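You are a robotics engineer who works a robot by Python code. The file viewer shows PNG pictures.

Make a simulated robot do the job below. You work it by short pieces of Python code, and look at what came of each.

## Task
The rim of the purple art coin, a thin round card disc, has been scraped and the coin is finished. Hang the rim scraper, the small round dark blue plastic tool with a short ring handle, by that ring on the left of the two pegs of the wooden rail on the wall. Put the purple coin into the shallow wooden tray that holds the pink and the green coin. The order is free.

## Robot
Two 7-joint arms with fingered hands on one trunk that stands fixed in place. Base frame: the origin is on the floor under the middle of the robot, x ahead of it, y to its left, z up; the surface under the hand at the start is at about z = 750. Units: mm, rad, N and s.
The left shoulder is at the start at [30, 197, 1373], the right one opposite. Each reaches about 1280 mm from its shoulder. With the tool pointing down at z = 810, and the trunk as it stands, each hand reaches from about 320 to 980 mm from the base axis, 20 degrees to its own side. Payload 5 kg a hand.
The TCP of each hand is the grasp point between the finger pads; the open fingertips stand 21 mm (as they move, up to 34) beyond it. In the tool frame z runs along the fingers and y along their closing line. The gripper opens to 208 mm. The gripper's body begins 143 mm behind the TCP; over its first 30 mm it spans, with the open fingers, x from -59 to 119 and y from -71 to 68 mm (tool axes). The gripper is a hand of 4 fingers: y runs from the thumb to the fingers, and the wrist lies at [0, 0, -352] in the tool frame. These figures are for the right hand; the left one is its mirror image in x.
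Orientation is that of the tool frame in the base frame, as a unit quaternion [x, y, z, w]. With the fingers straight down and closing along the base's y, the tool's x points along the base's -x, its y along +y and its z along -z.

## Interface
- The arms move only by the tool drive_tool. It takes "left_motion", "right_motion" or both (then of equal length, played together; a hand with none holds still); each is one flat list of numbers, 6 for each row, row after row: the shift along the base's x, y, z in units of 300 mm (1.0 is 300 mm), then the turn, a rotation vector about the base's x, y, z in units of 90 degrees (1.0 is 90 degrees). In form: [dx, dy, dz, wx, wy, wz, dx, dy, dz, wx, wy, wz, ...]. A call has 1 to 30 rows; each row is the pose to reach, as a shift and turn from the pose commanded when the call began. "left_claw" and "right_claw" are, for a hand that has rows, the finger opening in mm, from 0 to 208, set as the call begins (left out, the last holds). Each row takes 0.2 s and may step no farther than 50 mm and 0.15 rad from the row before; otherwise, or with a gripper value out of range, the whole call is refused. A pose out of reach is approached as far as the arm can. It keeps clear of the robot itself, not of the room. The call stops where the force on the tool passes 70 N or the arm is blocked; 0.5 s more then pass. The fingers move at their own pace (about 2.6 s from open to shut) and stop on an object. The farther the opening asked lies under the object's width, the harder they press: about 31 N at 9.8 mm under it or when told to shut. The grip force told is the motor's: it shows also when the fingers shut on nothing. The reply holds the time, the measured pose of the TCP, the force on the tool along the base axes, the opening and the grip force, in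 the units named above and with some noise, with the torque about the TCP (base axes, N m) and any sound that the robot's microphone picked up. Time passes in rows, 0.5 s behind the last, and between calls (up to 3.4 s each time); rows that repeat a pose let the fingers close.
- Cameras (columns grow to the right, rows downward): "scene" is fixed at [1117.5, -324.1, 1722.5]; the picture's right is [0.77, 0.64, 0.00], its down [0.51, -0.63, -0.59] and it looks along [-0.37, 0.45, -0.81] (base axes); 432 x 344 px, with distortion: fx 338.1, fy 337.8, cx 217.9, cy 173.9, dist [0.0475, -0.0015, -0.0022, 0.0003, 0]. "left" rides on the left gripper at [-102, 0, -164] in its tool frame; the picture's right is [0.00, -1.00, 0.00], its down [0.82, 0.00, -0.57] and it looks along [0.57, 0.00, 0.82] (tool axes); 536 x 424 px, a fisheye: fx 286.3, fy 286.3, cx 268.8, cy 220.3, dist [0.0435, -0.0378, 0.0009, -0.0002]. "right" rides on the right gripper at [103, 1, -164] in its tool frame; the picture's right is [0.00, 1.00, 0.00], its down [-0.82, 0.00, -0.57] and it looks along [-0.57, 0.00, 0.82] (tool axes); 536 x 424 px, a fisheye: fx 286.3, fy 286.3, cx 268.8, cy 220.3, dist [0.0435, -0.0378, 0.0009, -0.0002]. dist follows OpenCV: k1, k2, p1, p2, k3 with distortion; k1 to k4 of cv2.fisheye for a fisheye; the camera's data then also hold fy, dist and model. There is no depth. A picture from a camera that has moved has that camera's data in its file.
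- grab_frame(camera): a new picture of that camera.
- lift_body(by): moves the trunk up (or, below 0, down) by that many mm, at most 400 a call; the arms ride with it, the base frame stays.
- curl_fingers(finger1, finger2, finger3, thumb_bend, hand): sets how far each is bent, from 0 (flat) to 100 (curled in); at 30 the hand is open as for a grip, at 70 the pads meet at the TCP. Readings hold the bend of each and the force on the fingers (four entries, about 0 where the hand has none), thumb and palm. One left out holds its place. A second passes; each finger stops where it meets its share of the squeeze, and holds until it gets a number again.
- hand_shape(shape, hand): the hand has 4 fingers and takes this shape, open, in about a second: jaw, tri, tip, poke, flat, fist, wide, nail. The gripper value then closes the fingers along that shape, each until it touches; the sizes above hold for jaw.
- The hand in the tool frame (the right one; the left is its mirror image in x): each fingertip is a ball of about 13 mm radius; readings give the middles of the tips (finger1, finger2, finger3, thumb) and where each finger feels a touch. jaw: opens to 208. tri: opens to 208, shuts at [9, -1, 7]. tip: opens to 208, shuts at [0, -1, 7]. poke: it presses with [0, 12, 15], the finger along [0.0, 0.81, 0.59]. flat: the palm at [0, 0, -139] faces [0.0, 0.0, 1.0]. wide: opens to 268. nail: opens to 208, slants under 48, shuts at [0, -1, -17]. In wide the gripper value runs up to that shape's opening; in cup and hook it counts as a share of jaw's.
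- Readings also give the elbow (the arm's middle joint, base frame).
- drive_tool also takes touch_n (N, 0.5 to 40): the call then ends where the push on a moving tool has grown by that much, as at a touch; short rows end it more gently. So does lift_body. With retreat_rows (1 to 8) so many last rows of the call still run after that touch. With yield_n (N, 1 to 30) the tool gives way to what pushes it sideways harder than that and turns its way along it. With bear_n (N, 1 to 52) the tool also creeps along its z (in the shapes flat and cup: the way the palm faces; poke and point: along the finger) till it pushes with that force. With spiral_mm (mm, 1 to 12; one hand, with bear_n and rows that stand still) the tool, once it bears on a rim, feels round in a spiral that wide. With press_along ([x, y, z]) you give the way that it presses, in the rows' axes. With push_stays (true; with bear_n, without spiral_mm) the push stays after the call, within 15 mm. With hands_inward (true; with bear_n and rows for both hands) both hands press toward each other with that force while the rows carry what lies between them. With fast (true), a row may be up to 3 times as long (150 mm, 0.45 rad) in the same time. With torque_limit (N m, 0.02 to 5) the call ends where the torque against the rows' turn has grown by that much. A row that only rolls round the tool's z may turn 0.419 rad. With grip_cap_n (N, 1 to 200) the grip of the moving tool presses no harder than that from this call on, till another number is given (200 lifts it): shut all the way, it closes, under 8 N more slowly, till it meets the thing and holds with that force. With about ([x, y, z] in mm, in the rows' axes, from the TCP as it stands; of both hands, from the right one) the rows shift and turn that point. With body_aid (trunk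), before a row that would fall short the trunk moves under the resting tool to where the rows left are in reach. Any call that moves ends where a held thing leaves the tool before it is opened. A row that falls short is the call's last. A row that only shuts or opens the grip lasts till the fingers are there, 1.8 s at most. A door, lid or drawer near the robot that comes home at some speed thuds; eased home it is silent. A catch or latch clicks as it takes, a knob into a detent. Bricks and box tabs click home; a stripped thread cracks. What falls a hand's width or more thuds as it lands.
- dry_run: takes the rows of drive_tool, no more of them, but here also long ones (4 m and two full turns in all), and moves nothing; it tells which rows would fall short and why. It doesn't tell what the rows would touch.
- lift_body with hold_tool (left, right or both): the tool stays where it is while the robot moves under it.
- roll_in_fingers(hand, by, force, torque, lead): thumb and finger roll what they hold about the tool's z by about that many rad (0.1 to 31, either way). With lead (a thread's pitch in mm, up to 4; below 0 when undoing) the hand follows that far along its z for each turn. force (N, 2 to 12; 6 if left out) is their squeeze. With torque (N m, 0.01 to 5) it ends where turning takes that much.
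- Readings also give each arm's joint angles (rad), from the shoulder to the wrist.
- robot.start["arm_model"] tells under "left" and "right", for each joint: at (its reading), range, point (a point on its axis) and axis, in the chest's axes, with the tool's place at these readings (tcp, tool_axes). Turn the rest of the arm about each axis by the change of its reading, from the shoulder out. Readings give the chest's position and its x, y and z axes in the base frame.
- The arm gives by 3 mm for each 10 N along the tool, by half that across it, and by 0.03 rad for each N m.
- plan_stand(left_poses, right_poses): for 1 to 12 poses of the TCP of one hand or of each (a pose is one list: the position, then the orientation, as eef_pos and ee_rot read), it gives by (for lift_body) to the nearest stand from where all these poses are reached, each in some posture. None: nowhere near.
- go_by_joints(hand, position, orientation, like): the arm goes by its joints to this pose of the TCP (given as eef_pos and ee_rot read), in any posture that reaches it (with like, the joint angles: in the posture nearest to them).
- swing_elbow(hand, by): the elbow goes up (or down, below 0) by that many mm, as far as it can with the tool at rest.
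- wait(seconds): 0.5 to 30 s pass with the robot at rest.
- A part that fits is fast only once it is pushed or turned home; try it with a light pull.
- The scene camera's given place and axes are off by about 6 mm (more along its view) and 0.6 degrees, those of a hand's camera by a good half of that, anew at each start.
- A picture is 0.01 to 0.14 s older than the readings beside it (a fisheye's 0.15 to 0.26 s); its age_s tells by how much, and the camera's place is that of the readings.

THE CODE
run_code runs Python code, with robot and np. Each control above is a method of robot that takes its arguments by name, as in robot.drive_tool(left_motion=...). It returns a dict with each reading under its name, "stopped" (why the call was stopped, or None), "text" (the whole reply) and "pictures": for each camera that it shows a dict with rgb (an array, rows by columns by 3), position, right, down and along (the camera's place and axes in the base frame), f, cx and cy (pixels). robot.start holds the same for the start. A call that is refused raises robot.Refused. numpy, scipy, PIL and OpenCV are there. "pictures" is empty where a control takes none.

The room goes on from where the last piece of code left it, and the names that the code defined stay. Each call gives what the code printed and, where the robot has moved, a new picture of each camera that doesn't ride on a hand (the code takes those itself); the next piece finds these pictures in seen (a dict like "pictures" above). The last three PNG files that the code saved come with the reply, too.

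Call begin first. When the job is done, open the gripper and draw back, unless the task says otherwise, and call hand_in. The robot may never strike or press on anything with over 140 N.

Request:
begin()

```text
The code runs in /workdir/runs/start0.
time_s: 0.0
left_eef_pos: [752.8, 499.7, 1143.8]
left_ee_rot: [0.0, 1.0, -0.001, -0.001]
left_contact_force: [-0.3, 0.3, -0.4]
left_ft_torque: [-0.01, -0.01, 0.02]
left_width: 207.7
left_finger_force: 0.0
left_shape: jaw
left_bend: [30.0, 30.0, 30.0, 30.0]
left_finger forces: [0.0, 0.0, 0.0, 0.1, 0.1, 0.0]
left_fingertips: [[-36.7, 117.6, 8.2], [0.3, 117.2, 7.5], [37.8, 116.8, 7.9], [0.2, -119.3, 6.6]]
left_joint angles: [0.127, 0.688, -0.328, 1.286, -0.134, 1.066, 1.257]
left_elbow: [358.1, 367.3, 1677.6]
right_eef_pos: [695.4, -232.6, 1232.3]
right_ee_rot: [0.0, 1.0, 0.0, -0.001]
right_contact_force: [-0.1, 1.0, 0.3]
right_ft_torque: [0.01, 0.01, 0.04]
right_width: 207.9
right_finger_force: 0.1
right_shape: jaw
right_bend: [30.0, 30.0, 30.0, 30.0]
right_finger forces: [0.0, 0.1, 0.0, 0.0, 0.0, 0.1]
right_fingertips: [[37.7, 116.6, 8.9], [0.6, 116.4, 9.0], [-36.9, 116.1, 9.2], [0.0, -119.3, 5.9]]
right_joint angles: [-0.335, 0.504, -0.377, 1.628, -0.197, 1.044, -1.471]
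right_elbow: [287.4, -267.8, 1771.2]
trunk travel left (down, up): [-225.0, 265.0]
chest position: [5.6, 1.3, 1371.3]
chest axes: [[1.0, -0.0002, -0.0043], [0.0002, 1.0, -0.0009], [0.0043, 0.0009, 1.0]]
at 0 s; pictures: scene
```

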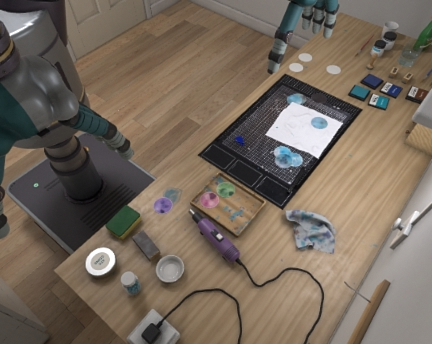

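```python
from PIL import Image
import numpy as np
def save(p,name,s=2):
    im=Image.fromarray(p['rgb']); im=im.resize((im.width*s,im.height*s),Image.LANCZOS); im.save(name)
P={}
for c in ['scene','left','right']:
    r=robot.grab_frame(camera=c)
    P[c]=r['pictures'][c]
    print({k:v for k,v in P[c].items() if k!='rgb'})
    save(P[c],c+'.png',3 if c=='scene' else 2)
print(robot.start.keys())
print(robot.start['arm_model'])
```

```text
{'position': array([1117.5, -324.1, 1722.5]), 'right': array([0.7721, 0.6355, 0.    ]), 'down': array([ 0.5147, -0.6253, -0.5866]), 'along': array([-0.3728,  0.4529, -0.8099]), 'f': 338.1, 'cx': 217.9, 'cy': 173.9, 'fy': 337.8, 'dist': array([ 0.0475, -0.0015, -0.0022,  0.0003,  0.    ]), 'model': 'radial', 'age_s': 0.127}
{'position': array([ 855.1,  499.2, 1306. ]), 'right': array([ 2.8e-03, -1.0e+00,  1.0e-04]), 'down': array([-0.8193, -0.0022,  0.5734]), 'along': array([-0.5734, -0.0017, -0.8193]), 'f': 286.3, 'cx': 268.8, 'cy': 220.3, 'fy': 286.3, 'dist': array([ 0.0435, -0.0378,  0.0009, -0.0002]), 'model': 'fisheye', 'age_s': 0.199}
{'position': array([ 593.4, -231.5, 1396.5]), 'right': array([ 4.8e-03,  1.0e+00, -9.0e-04]), 'down': array([ 0.8205, -0.0034,  0.5716]), 'along': array([ 0.5716, -0.0036, -0.8205]), 'f': 286.3, 'cx': 268.8, 'cy': 220.3, 'fy': 286.3, 'dist': array([ 0.0435, -0.0378,  0.0009, -0.0002]), 'model': 'fisheye', 'age_s': 0.196}
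dict_keys(['stopped', 'text', 'time_s', 'left_eef_pos', 'left_ee_rot', 'left_contact_force', 'left_ft_torque', 'left_width', 'left_finger_force', 'left_shape', 'left_bend', 'left_finger forces', 'left_fingertips', 'left_joint angles', 'left_elbow', 'right_eef_pos', 'right_ee_rot', 'right_contact_force', 'right_ft_torque', 'right_width', 'right_finger_force', 'right_shape', 'right_bend', 'right_finger forces', 'right_fingertips', 'right_joint angles', 'right_elbow', 'trunk travel left (down, up)', 'chest position', 'chest axes', 'pictures', 'arm_model'])
{'left': {'at': [0.12689, 0.68749, -0.32847, 1.28561, -0.13456, 1.06605, 1.25664], 'range': [[-2.25147, 2.25147], [-1.46608, 2.05949], [-2.56563, 2.56563], [0.03491, 2.56563], [-2.86234, 2.86234], [-2.00713, 2.00713], [-3.00197, 3.00197]], 'point': [[24.8, 134.7, -165.3], [24.0, 195.6, 2.0], [113.9, 244.4, 102.7], [353.4, 366.0, 307.3], [489.1, 416.1, 277.4], [740.3, 497.3, 134.2], [740.8, 497.4, 64.2]], 'axis': [[-0.0041, 0.342, 0.9397], [-0.1251, 0.9321, -0.3398], [-0.6265, -0.3398, -0.7015], [-0.3666, 0.9227, -0.1195], [-0.8363, -0.2705, 0.477], [-0.3086, 0.9512, -0.0016], [-0.0077, -0.0008, 1.0]], 'slides': [False, False, False, False, False, False, False], 'tcp': [743.0, 497.6, -217.9], 'tool_axes': [[-1.0, 0.0004, -0.0077], [0.0004, 1.0, 0.0008], [0.0077, 0.0008, -1.0]]}, 'right': {'at': [-0.33458, 0.50423, -0.37786, 1.62874, -0.19722, 1.04406, -1.47114], 'range': [[-2.25147, 2.25147], [-1.46608, 2.05949], [-2.56563, 2.56563], [0.03491, 2.56563], [-2.86234, 2.86234], [-2.00713, 2.00713], [-3.00197, 3.00197]], 'point': [[24.8, -136.9, -165.5], [24.0, -198.1, 1.7], [89.0, -220.0, 127.8], [279.0, -267.5, 402.8], [422.8, -261.6, 369.4], [682.2, -235.5, 220.5], [682.8, -235.4, 150.5]], 'axis': [[0.0041, 0.3438, -0.9391],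 [-0.3297, 0.887, 0.3233], [0.4526, -0.152, 0.8787], [-0.0008, 0.9853, 0.1709], [0.864, 0.0867, -0.4959], [-0.0995, 0.995, 0.0007], [0.0077, 0.0015, -1.0]], 'slides': [False, False, False, False, False, False, False], 'tcp': [685.0, -235.0, -131.7], 'tool_axes': [[-1.0, 0.0, -0.0077], [0.0, 1.0, 0.0015], [0.0077, 0.0015, -1.0]]}}
at 0 s; pictures: scene.png, left.png, right.png
```

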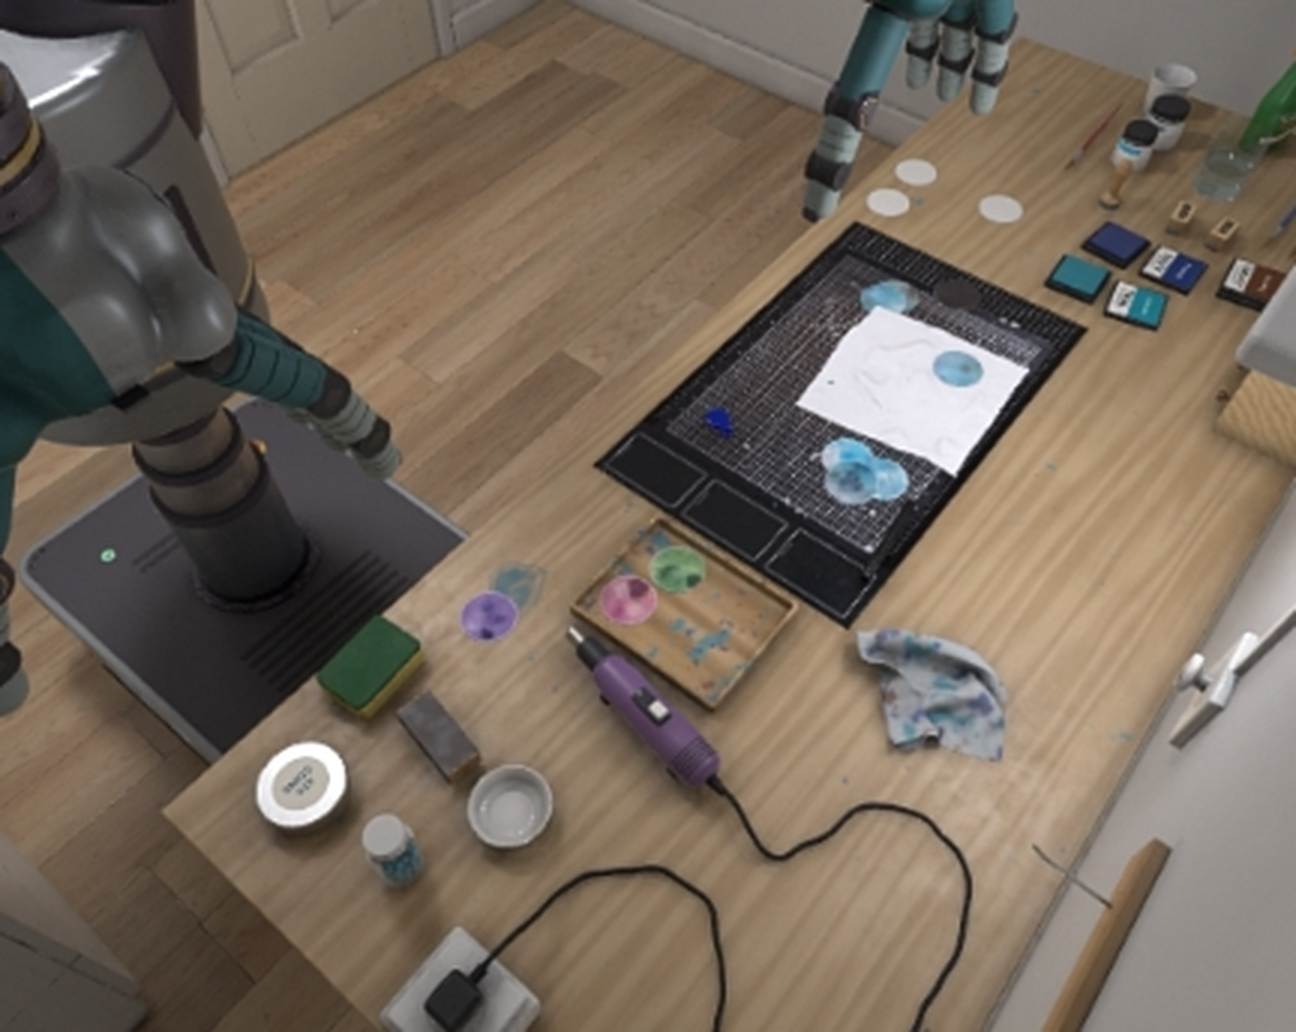

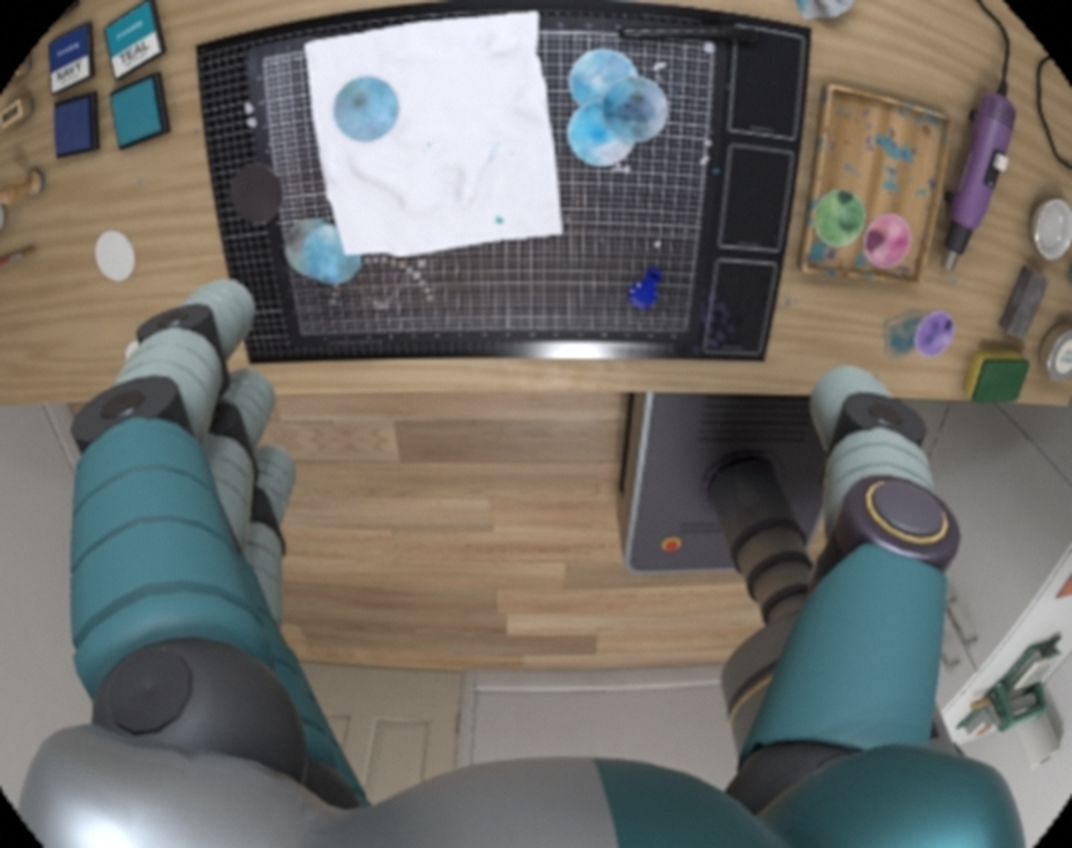

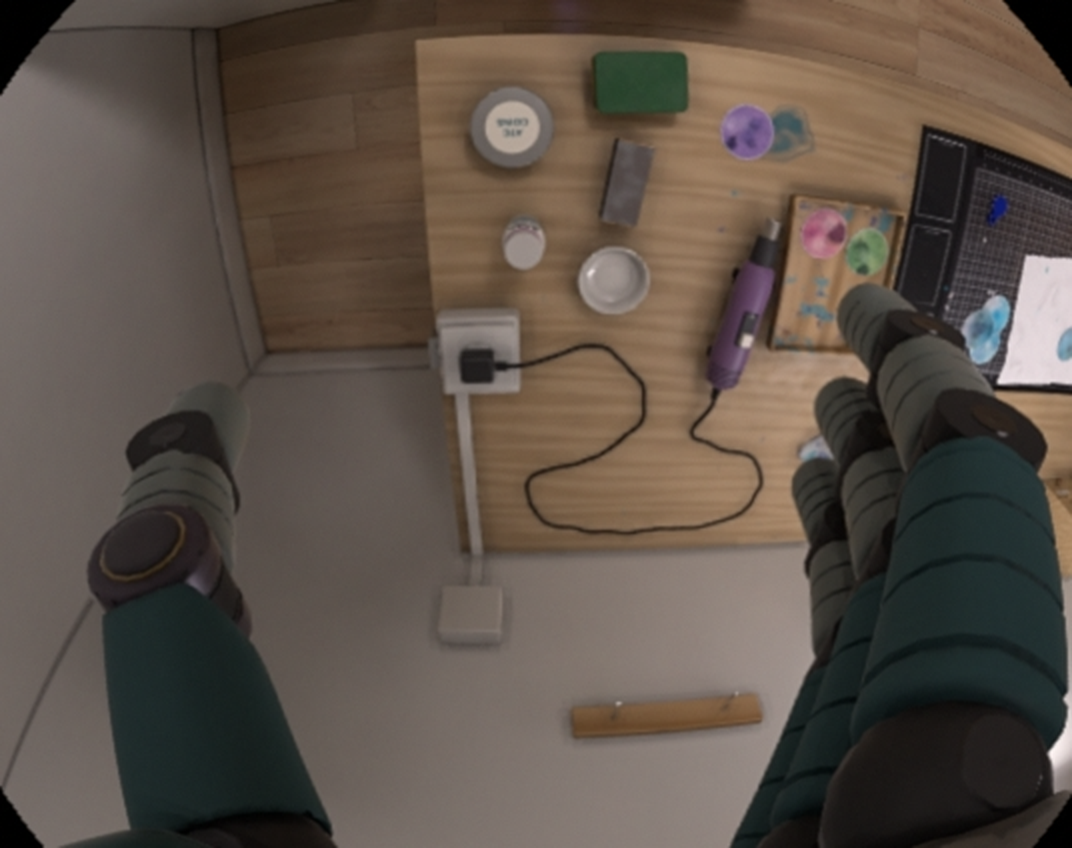

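```python
import cv2
from scipy.spatial.transform import Rotation as R
def KD(p):
    K=np.array([[p['f'],0,p['cx']],[0,p.get('fy',p['f']),p['cy']],[0,0,1.]])
    return K,np.array(p['dist'],float)
def Rm(p): return np.array([p['right'],p['down'],p['along']]).T
def ray(p,u,v):
    K,D=KD(p); pt=np.array([[[u,v]]],float)
    if p['model']=='fisheye': n=cv2.fisheye.undistortPoints(pt,K,D)[0,0]
    else: n=cv2.undistortPoints(pt,K,D)[0,0]
    d=Rm(p)@np.array([n[0],n[1],1.]); return np.array(p['position'],float),d/np.linalg.norm(d)
def onz(p,u,v,z):
    o,d=ray(p,u,v); return o+d*(z-o[2])/d[2]
def onx(p,u,v,x):
    o,d=ray(p,u,v); return o+d*(x-o[0])/d[0]
def proj(p,X):
    X=np.atleast_2d(np.array(X,float)); K,D=KD(p)
    c=(X-p['position'])@Rm(p)
    if p['model']=='fisheye':
        r=np.hypot(c[:,0],c[:,1]); th=np.arctan2(r,c[:,2])
        td=th*(1+D[0]*th**2+D[1]*th**4+D[2]*th**6+D[3]*th**8)
        return np.c_[K[0,2]+K[0,0]*td*c[:,0]/np.maximum(r,1e-9),K[1,2]+K[1,1]*td*c[:,1]/np.maximum(r,1e-9)]
    return cv2.projectPoints(c,np.zeros(3),np.zeros(3),K,D)[0][:,0]
def tri(obs):
    A=np.zeros((3,3));b=np.zeros(3);L=[]
    for p,u,v in obs:
        o,d=ray(p,u,v);M=np.eye(3)-np.outer(d,d);A+=M;b+=M@o;L.append((o,M))
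    X=np.linalg.solve(A,b); return X,[round(float(np.linalg.norm(M@(X-o))),2) for o,M in L]
def crop(p,u,v,h,name,s=None,gam=1.0,pts=None,grid=True):
    rgb=p['rgb']; u0=int(round(u))-h; v0=int(round(v))-h
    if s is None: s=max(1,int(900/(2*h)))
    im=Image.fromarray(rgb).crop((u0,v0,u0+2*h,v0+2*h)).resize((2*h*s,2*h*s),Image.BICUBIC)
    a=np.array(im)
    if gam!=1: a=(255*(a/255.)**gam).astype(np.uint8)
    a=np.ascontiguousarray(a)
    st=5 if h<=20 else (10 if h<=60 else (20 if h<=120 else 50))
    if grid:
      for k in range((u0//st+1)*st,u0+2*h,st):
        x=int((k-u0+.5)*s); cv2.line(a,(x,0),(x,10),(255,255,0),1); cv2.putText(a,str(k),(x-12,24),0,.42,(255,255,0),1)
      for k in range((v0//st+1)*st,v0+2*h,st):
        y=int((k-v0+.5)*s); cv2.line(a,(0,y),(10,y),(255,255,0),1); cv2.putText(a,str(k),(12,y+4),0,.42,(255,255,0),1)
    if pts is not None:
        for q in np.atleast_2d(pts):
            cv2.circle(a,(int((q[0]-u0+.5)*s),int((q[1]-v0+.5)*s)),2,(255,0,0),-1)
    if name: Image.fromarray(a).save(name)
    return a
S,L,Rr=P['scene'],P['left'],P['right']
np.set_printoptions(precision=2,suppress=True)
print('purple',tri([(S,489/3-.33,615/3-.33),(L,934/2-.25,333/2-.25),(Rr,747/2-.25,132/2-.25)]))
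print('pink',tri([(S,629/3-.33,599/3-.33),(L,887/2-.25,240/2-.25),(Rr,823/2-.25,233/2-.25)]))
print('green',tri([(S,677/3-.33,569/3-.33),(L,839/2-.25,217/2-.25),(Rr,867/2-.25,251/2-.25)]))
print('scraper',tri([(S,718/3-.33,420/3-.33),(L,644/2-.25,293/2-.25),(Rr,999/2-.25,207/2-.25)]))
print('pegL tip',tri([(S,1035/3-.33,846/3-.33),(Rr,737/2-.25,693/2-.25)]))
print('pegL base',tri([(S,1110/3-.33,905/3-.33),(Rr,727/2-.25,708/2-.25)]))
crop(L,322,146,25,'a.png',gam=.7);crop(Rr,335,355,60,'b.png');crop(S,370,300,44,'c.png')
```

```text
purple (array([621.26,   3.95, 747.13]), [12.7, 7.45, 8.1])
pink (array([730.04, 115.12, 754.35]), [12.34, 7.2, 8.78])
green (array([746.44, 181.86, 754.4 ]), [12.51, 7.64, 7.74])
scraper (array([650.29, 386.39, 761.89]), [13.72, 7.84, 7.9])
pegL tip (array([1167.27,   -6.87, 1076.77]), [1.1, 1.1])
pegL base (array([1219.84,   -4.85, 1067.17]), [0.01, 0.01])
at 0 s; pictures: a.png, b.png, c.png
```

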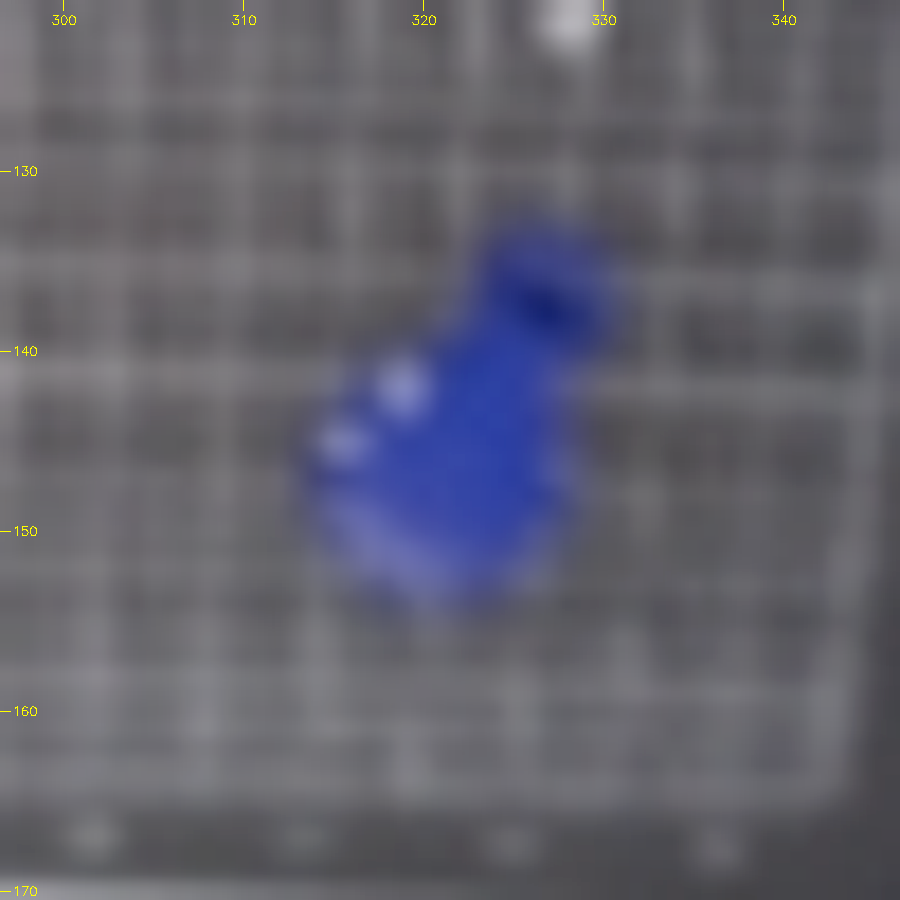

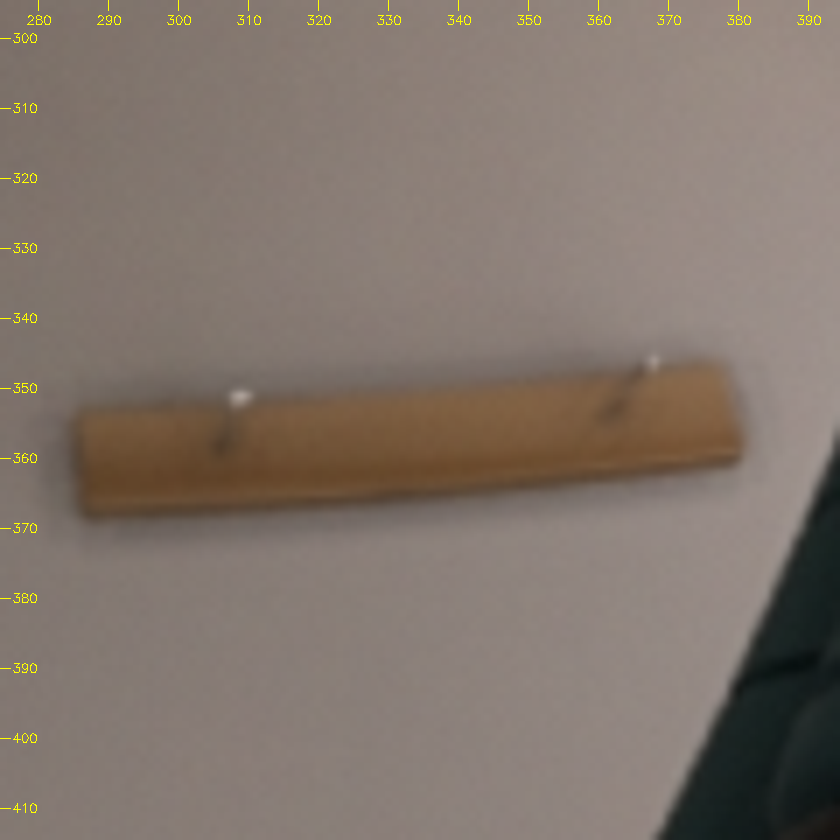

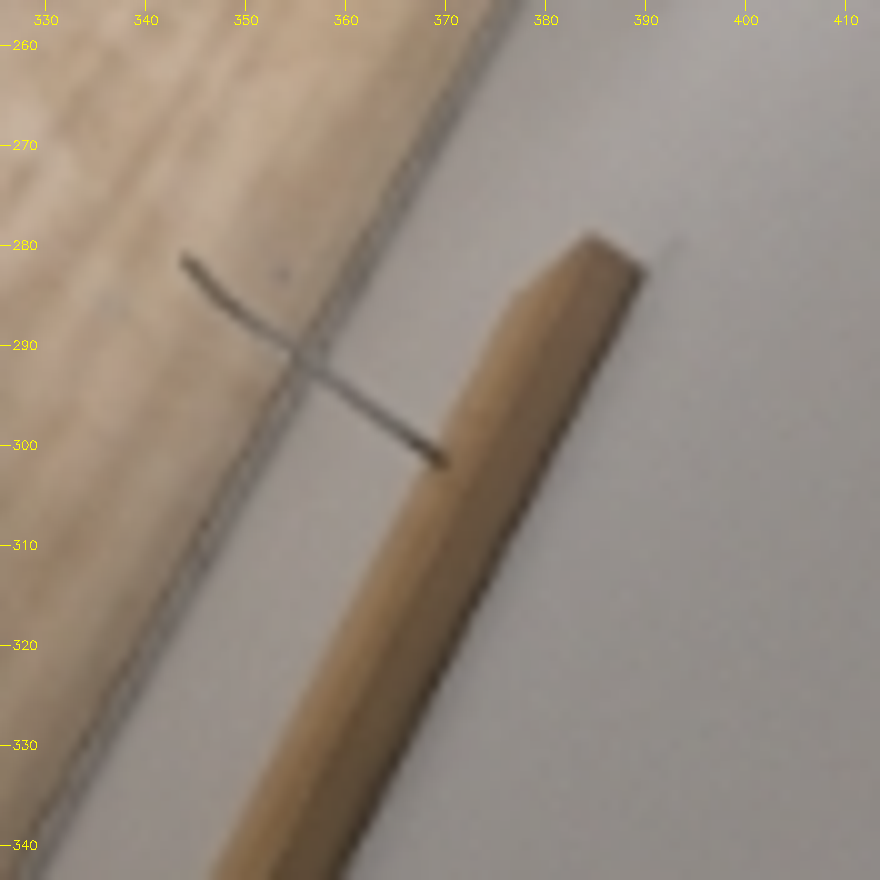

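```python
ST={'r':robot.start}
def upd(r):
    ST['r']=r; return r
def pose(h,r=None):
    r=r or ST['r']; return np.array(r[h+'_eef_pos'],float),R.from_quat(r[h+'_ee_rot'])
def rows_to(h,pos=None,rot=None,step=35,astep=0.11,hold=0,n=None):
    p0,R0=pose(h)
    d=np.zeros(3) if pos is None else np.array(pos,float)-p0
    w=np.zeros(3) if rot is None else (rot*R0.inv()).as_rotvec()
    if n is None: n=int(max(1,np.ceil(np.linalg.norm(d)/step),np.ceil(np.linalg.norm(w)/astep)))
    return d,w,n
def flat(d,w,n,hold=0):
    out=[]
    for i in list(range(1,n+1))+[n]*hold:
        out+=list(d*i/n/300)+list(w*i/n/(np.pi/2))
    return [float(x) for x in out]
def show(h,r=None):
    r=r or ST['r']; p,Q=pose(h,r)
    print(h,'t',r['time_s'],'pos',p,'zax',Q.as_matrix()[:,2].round(3).tolist(),'yax',Q.as_matrix()[:,1].round(3).tolist(),'F',r[h+'_contact_force'],'w',r[h+'_width'],'gf',r[h+'_finger_force'],'stop',r['stopped'])
def move(h,pos=None,rot=None,step=35,astep=0.11,claw=None,hold=0,quiet=False,**kw):
    d,w,n=rows_to(h,pos,rot,step,astep)
    k=int(np.ceil(n/(30-hold)))
    for j in range(k):
        m=int(np.ceil(n/k))
        a={h+'_motion':flat(d/k,w/k,m,hold if j==k-1 else 0)}
        if claw is not None: a[h+'_claw']=claw
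        r=upd(robot.drive_tool(**a,**kw))
        if r['stopped']: break
    if not quiet: show(h)
    return r
def rel(h,d,w=(0,0,0),n=None,step=35,hold=0,claw=None,quiet=False,**kw):
    d=np.array(d,float);w=np.array(w,float)
    if n is None: n=int(max(1,np.ceil(np.linalg.norm(d)/step),np.ceil(np.linalg.norm(w)/0.11)))
    a={h+'_motion':flat(d,w,n,hold)}
    if claw is not None: a[h+'_claw']=claw
    r=upd(robot.drive_tool(**a,**kw))
    if not quiet: show(h)
    return r
def dry(h,pos,rot):
    d,w,n=rows_to(h,pos,rot,60,.2); n=min(n,30)
    r=robot.dry_run(**{h+'_motion':flat(d,w,n)}); print(r['text']); return r
PIC={}
def snap(c,name=None):
    r=robot.grab_frame(camera=c); p=r['pictures'][c]
    if c!='scene':
        p['tcp'],p['R']=pose(c, r if (c+'_eef_pos') in r else None)
    if name: PIC[name]=p
    return p
DOWN=R.from_quat([0,1,0,0])
def yaw(a): return R.from_euler('z',a,degrees=True)*DOWN
r=move('left',[650,386,900],DOWN)
print(r['text'])
r=upd(robot.wait(seconds=.5))
p=snap('left','L1'); save(p,'a.png')
q=proj(p,[655,384,758])[0]; crop(p,*q,40,'b.png',gam=.7)
print(robot.grab_frame(camera='left').keys())
```

```text
left t 3.0 pos [646.4 386.2 905.7] zax [-0.002, -0.002, -1.0] yax [-0.0, 1.0, -0.002] F [0.4, -0.3, -0.4] w 207.7 gf 0.0 stop None
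time_s: 3.0
left_eef_pos: [646.4, 386.2, 905.7]
left_ee_rot: [0.0, 1.0, -0.001, -0.001]
left_contact_force: [0.4, -0.3, -0.4]
left_ft_torque: [0.01, -0.06, -0.02]
left_width: 207.7
left_finger_force: 0.0
left_shape: jaw
left_bend: [30.0, 30.0, 30.0, 30.0]
left_finger forces: [0.0, 0.0, 0.1, 0.0, 0.0, 0.1]
left_fingertips: [[-36.7, 117.6, 8.2], [0.3, 117.2, 7.5], [37.8, 116.8, 7.9], [0.2, -119.3, 6.6]]
left_joint angles: [0.063, 0.827, -0.372, 1.772, -0.134, 0.471, 1.381]
left_elbow: [406.1, 337.5, 1636.6]
right_eef_pos: [695.1, -232.6, 1232.2]
right_ee_rot: [0.0, 1.0, 0.0, -0.001]
right_contact_force: [0.1, 0.7, 0.2]
right_ft_torque: [0.0, 0.01, -0.01]
right_width: 207.9
right_finger_force: 0.1
right_shape: jaw
right_bend: [30.0, 30.0, 30.0, 30.0]
right_finger forces: [0.1, 0.0, 0.0, 0.0, 0.0, 0.0]
right_fingertips: [[37.7, 116.6, 8.9], [0.6, 116.4, 9.0], [-36.9, 116.1, 9.2], [0.0, -119.3, 5.9]]
right_joint angles: [-0.335, 0.506, -0.377, 1.627, -0.197, 1.045, -1.47]
right_elbow: [287.2, -265.1, 1770.7]
left joints allow a turn about the tool's z of: [5.061, -2.618]
trunk travel left (down, up): [-225.0, 265.0]
chest position: [4.8, 0.2, 1371.4]
chest axes: [[1.0, 0.0, -0.0041], [0.0, 1.0, -0.0005], [0.0041, 0.0005, 1.0]]
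dict_keys(['stopped', 'text', 'taken', 'pictures'])
at 4 s; pictures: scene, a.png, b.png
```

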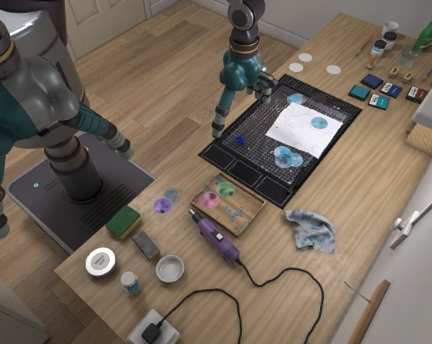

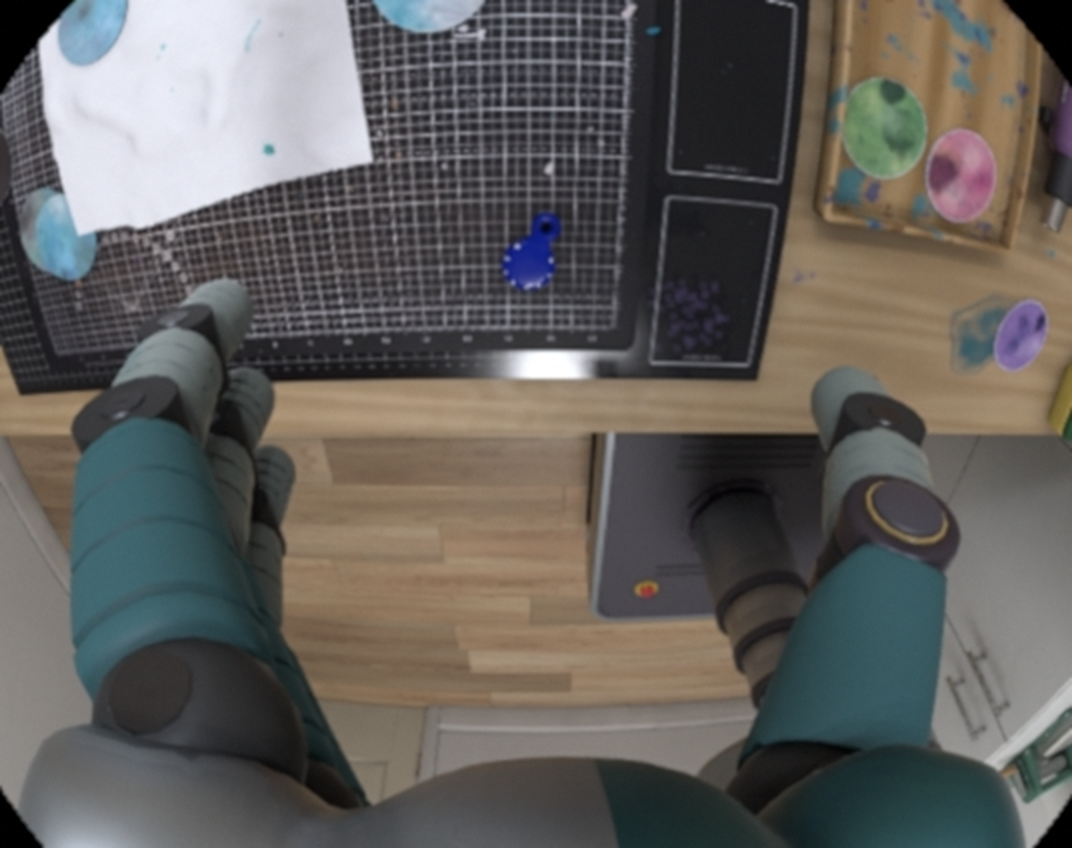

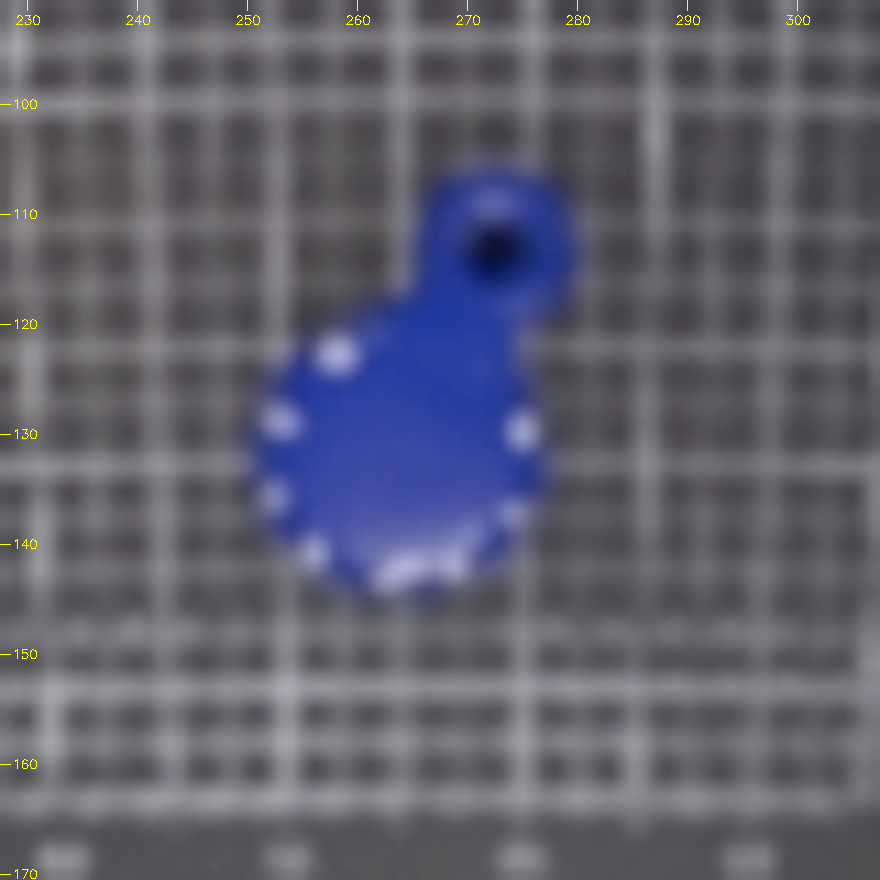

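```python
show('left')
def look(h,pos,rot,name,**kw):
    move(h,pos,rot,**kw); upd(robot.wait(seconds=.5)); show(h); return snap(h,name)
p=look('left',[650,386,830],yaw(-25),'L2')
q=proj(p,[655,384,758])[0]; crop(p,*q,40,'a.png',gam=.7)
p=look('left',[690,386,810],yaw(-25),'L3')
q=proj(p,[655,384,758])[0]; crop(p,*q,40,'b.png',gam=.7)
p=look('left',[650,310,810],yaw(-80),'L4')
q=proj(p,[655,384,758])[0]; crop(p,*q,40,'c.png',gam=.7)
```

```text
left t 3.6 pos [646.5 386.4 905.4] zax [-0.002, -0.002, -1.0] yax [-0.0, 1.0, -0.002] F [-0.4, -0.5, 0.2] w 207.7 gf 0.0 stop None
left t 4.8 pos [652.9 384.4 827.4] zax [0.004, -0.001, -1.0] yax [0.425, 0.905, 0.001] F [-0.4, 0.3, 0.6] w 207.7 gf 0.0 stop None
left t 5.3 pos [652.5 384.5 827.8] zax [0.005, 0.005, -1.0] yax [0.424, 0.906, 0.007] F [0.1, -1.2, -0.6] w 207.7 gf 0.0 stop None
left t 6.2 pos [689.2 384.8 807.9] zax [-0.003, -0.003, -1.0] yax [0.422, 0.907, -0.004] F [-1.4, -0.1, -0.1] w 207.7 gf 0.1 stop None
left t 6.7 pos [689.7 384.7 807.6] zax [-0.0, -0.002, -1.0] yax [0.422, 0.907, -0.002] F [-0.4, 0.2, 0.1] w 207.7 gf 0.0 stop None
left t 9.0 pos [650.6 310.2 811.1] zax [0.001, 0.002, -1.0] yax [0.985, 0.17, 0.002] F [0.1, 0.1, 0.7] w 207.7 gf 0.1 stop None
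left t 9.5 pos [650.6 310.4 810.9] zax [-0.004, -0.002, -1.0] yax [0.984, 0.176, -0.004] F [-0.1, 0.0, 0.7] w 207.7 gf 0.0 stop None
at 9 s; pictures: scene, a.png, b.png, c.png
```

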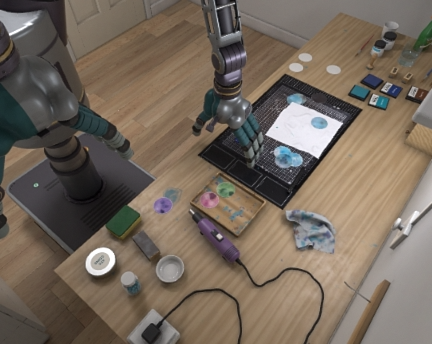

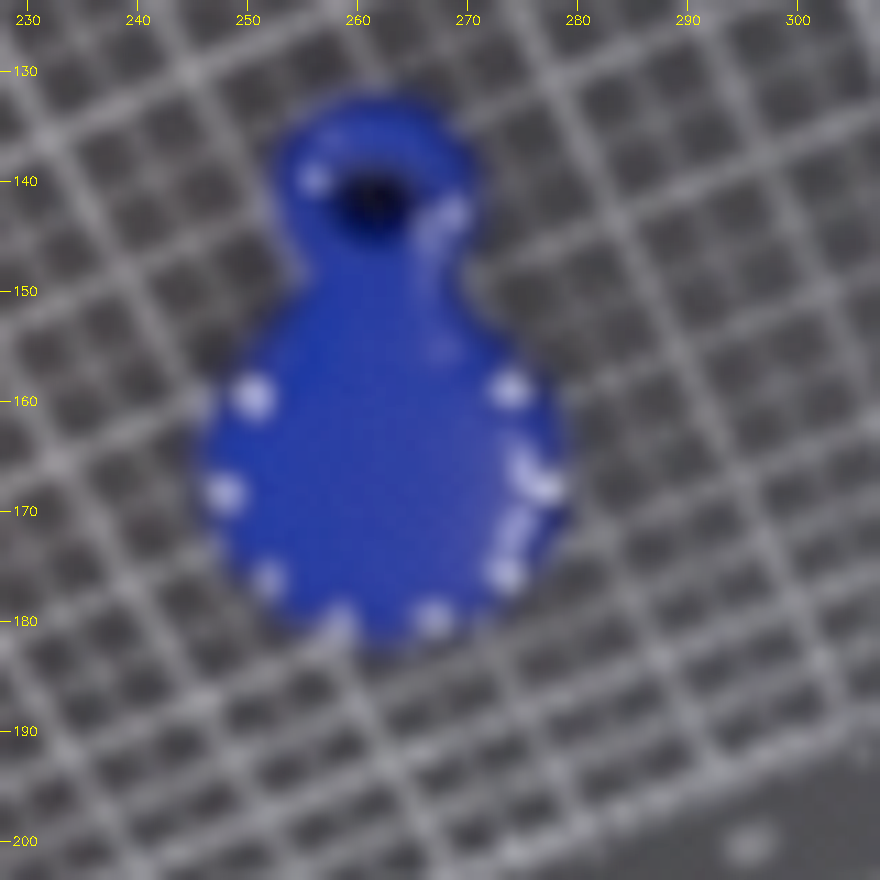

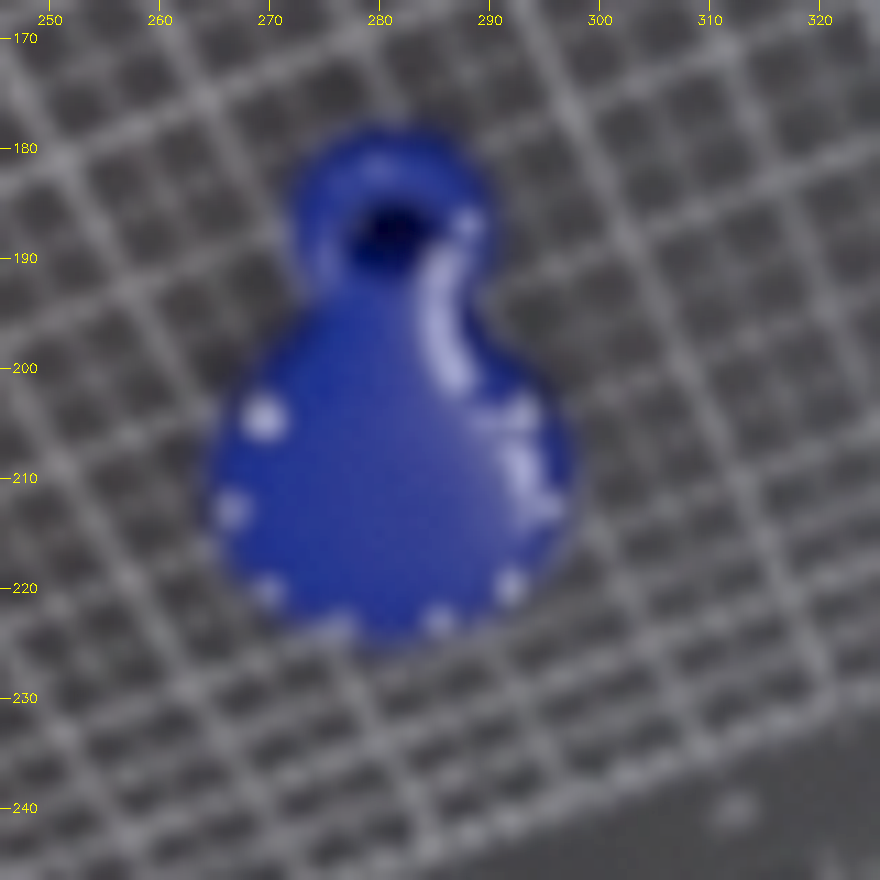

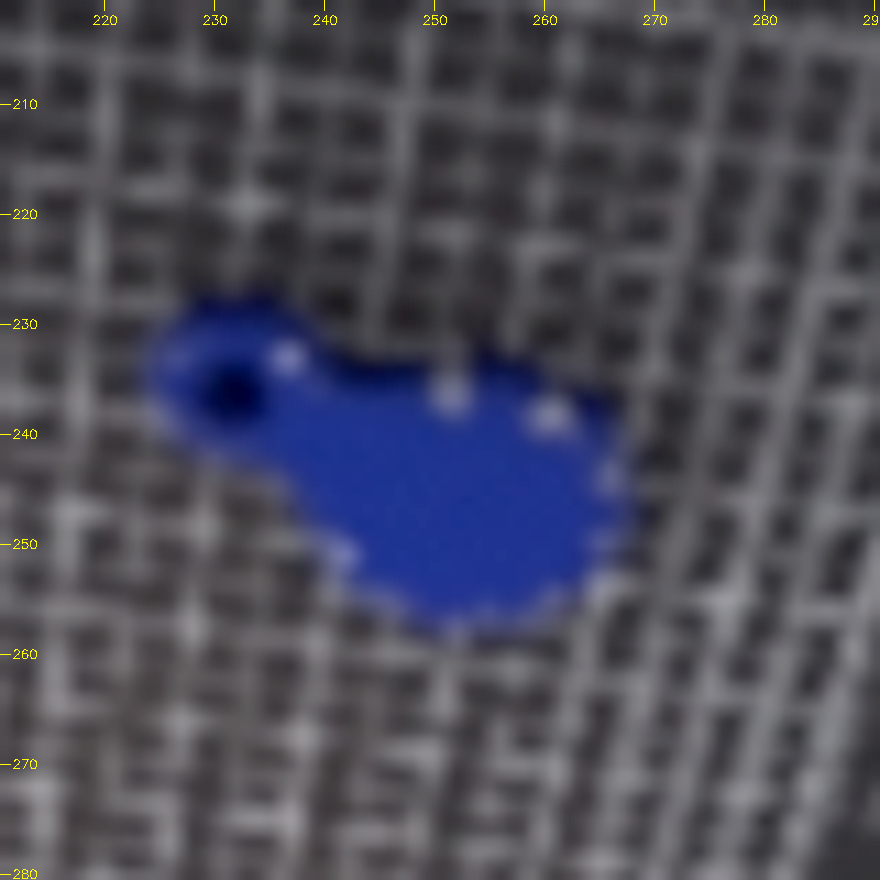

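```python
move('left',[650,386,900],yaw(-25))
r=upd(robot.hand_shape(shape='nail',hand='left')); print(r['left_fingertips'],r['left_width'],r['left_bend'])
ims=[]
for w in [75,62,48,40,28,10]:
    r=rel('left',[0,0,0],n=8,claw=w,quiet=True)
    print(w,r['left_width'],r['left_fingertips'],r['left_bend'])
    p=snap('left','nail%d'%w)
    ims.append(crop(p,268,230,100,None,s=3))
    if w==40:
        save(p,'b.png'); s=snap('scene'); crop(s,240,100,60,'c.png')
Image.fromarray(np.vstack([np.hstack(ims[:3]),np.hstack(ims[3:])])).save('a.png')
```

```text
left t 11.7 pos [651.8 385.9 901.2] zax [0.003, -0.005, -1.0] yax [0.424, 0.906, -0.003] F [-0.1, 0.1, -0.1] w 207.7 gf 0.0 stop None
[[-36.3, 159.6, -15.9], [0.3, 117.2, 7.5], [37.6, 159.8, -16.2], [0.2, -119.3, 6.6]] 207.8 [2.0, 30.0, 2.0, 21.0]
75 74.7 [[-37.3, 163.5, -21.0], [0.6, 49.9, 9.1], [36.6, 163.7, -19.8], [0.5, -53.2, 5.1]] [0.0, 56.0, 0.0, 55.0]
62 62.7 [[-36.9, 164.2, -19.6], [0.3, 44.4, -0.7], [37.1, 164.9, -20.2], [0.3, -46.4, -3.9]] [0.0, 60.0, 0.0, 50.0]
48 48.0 [[-37.2, 163.6, -19.4], [0.2, 36.1, -14.2], [37.3, 163.7, -19.9], [0.0, -39.9, -17.9]] [0.0, 66.0, 0.0, 50.0]
40 39.4 [[-36.7, 163.6, -19.1], [-0.5, 32.1, -16.0], [37.3, 163.7, -19.9], [0.2, -34.8, -18.0]] [0.0, 68.0, 0.0, 52.0]
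28 27.4 [[-36.7, 163.6, -19.1], [-0.2, 27.4, -16.0], [37.3, 163.7, -19.9], [0.0, -28.5, -18.7]] [0.0, 70.0, 0.0, 55.0]
10 9.8 [[-37.4, 159.9, -16.7], [0.2, 17.1, -15.6], [37.3, 163.7, -19.9], [-0.4, -21.5, -18.1]] [1.0, 73.0, 0.0, 59.0]
at 29 s; pictures: scene, b.png, c.png, a.png
```

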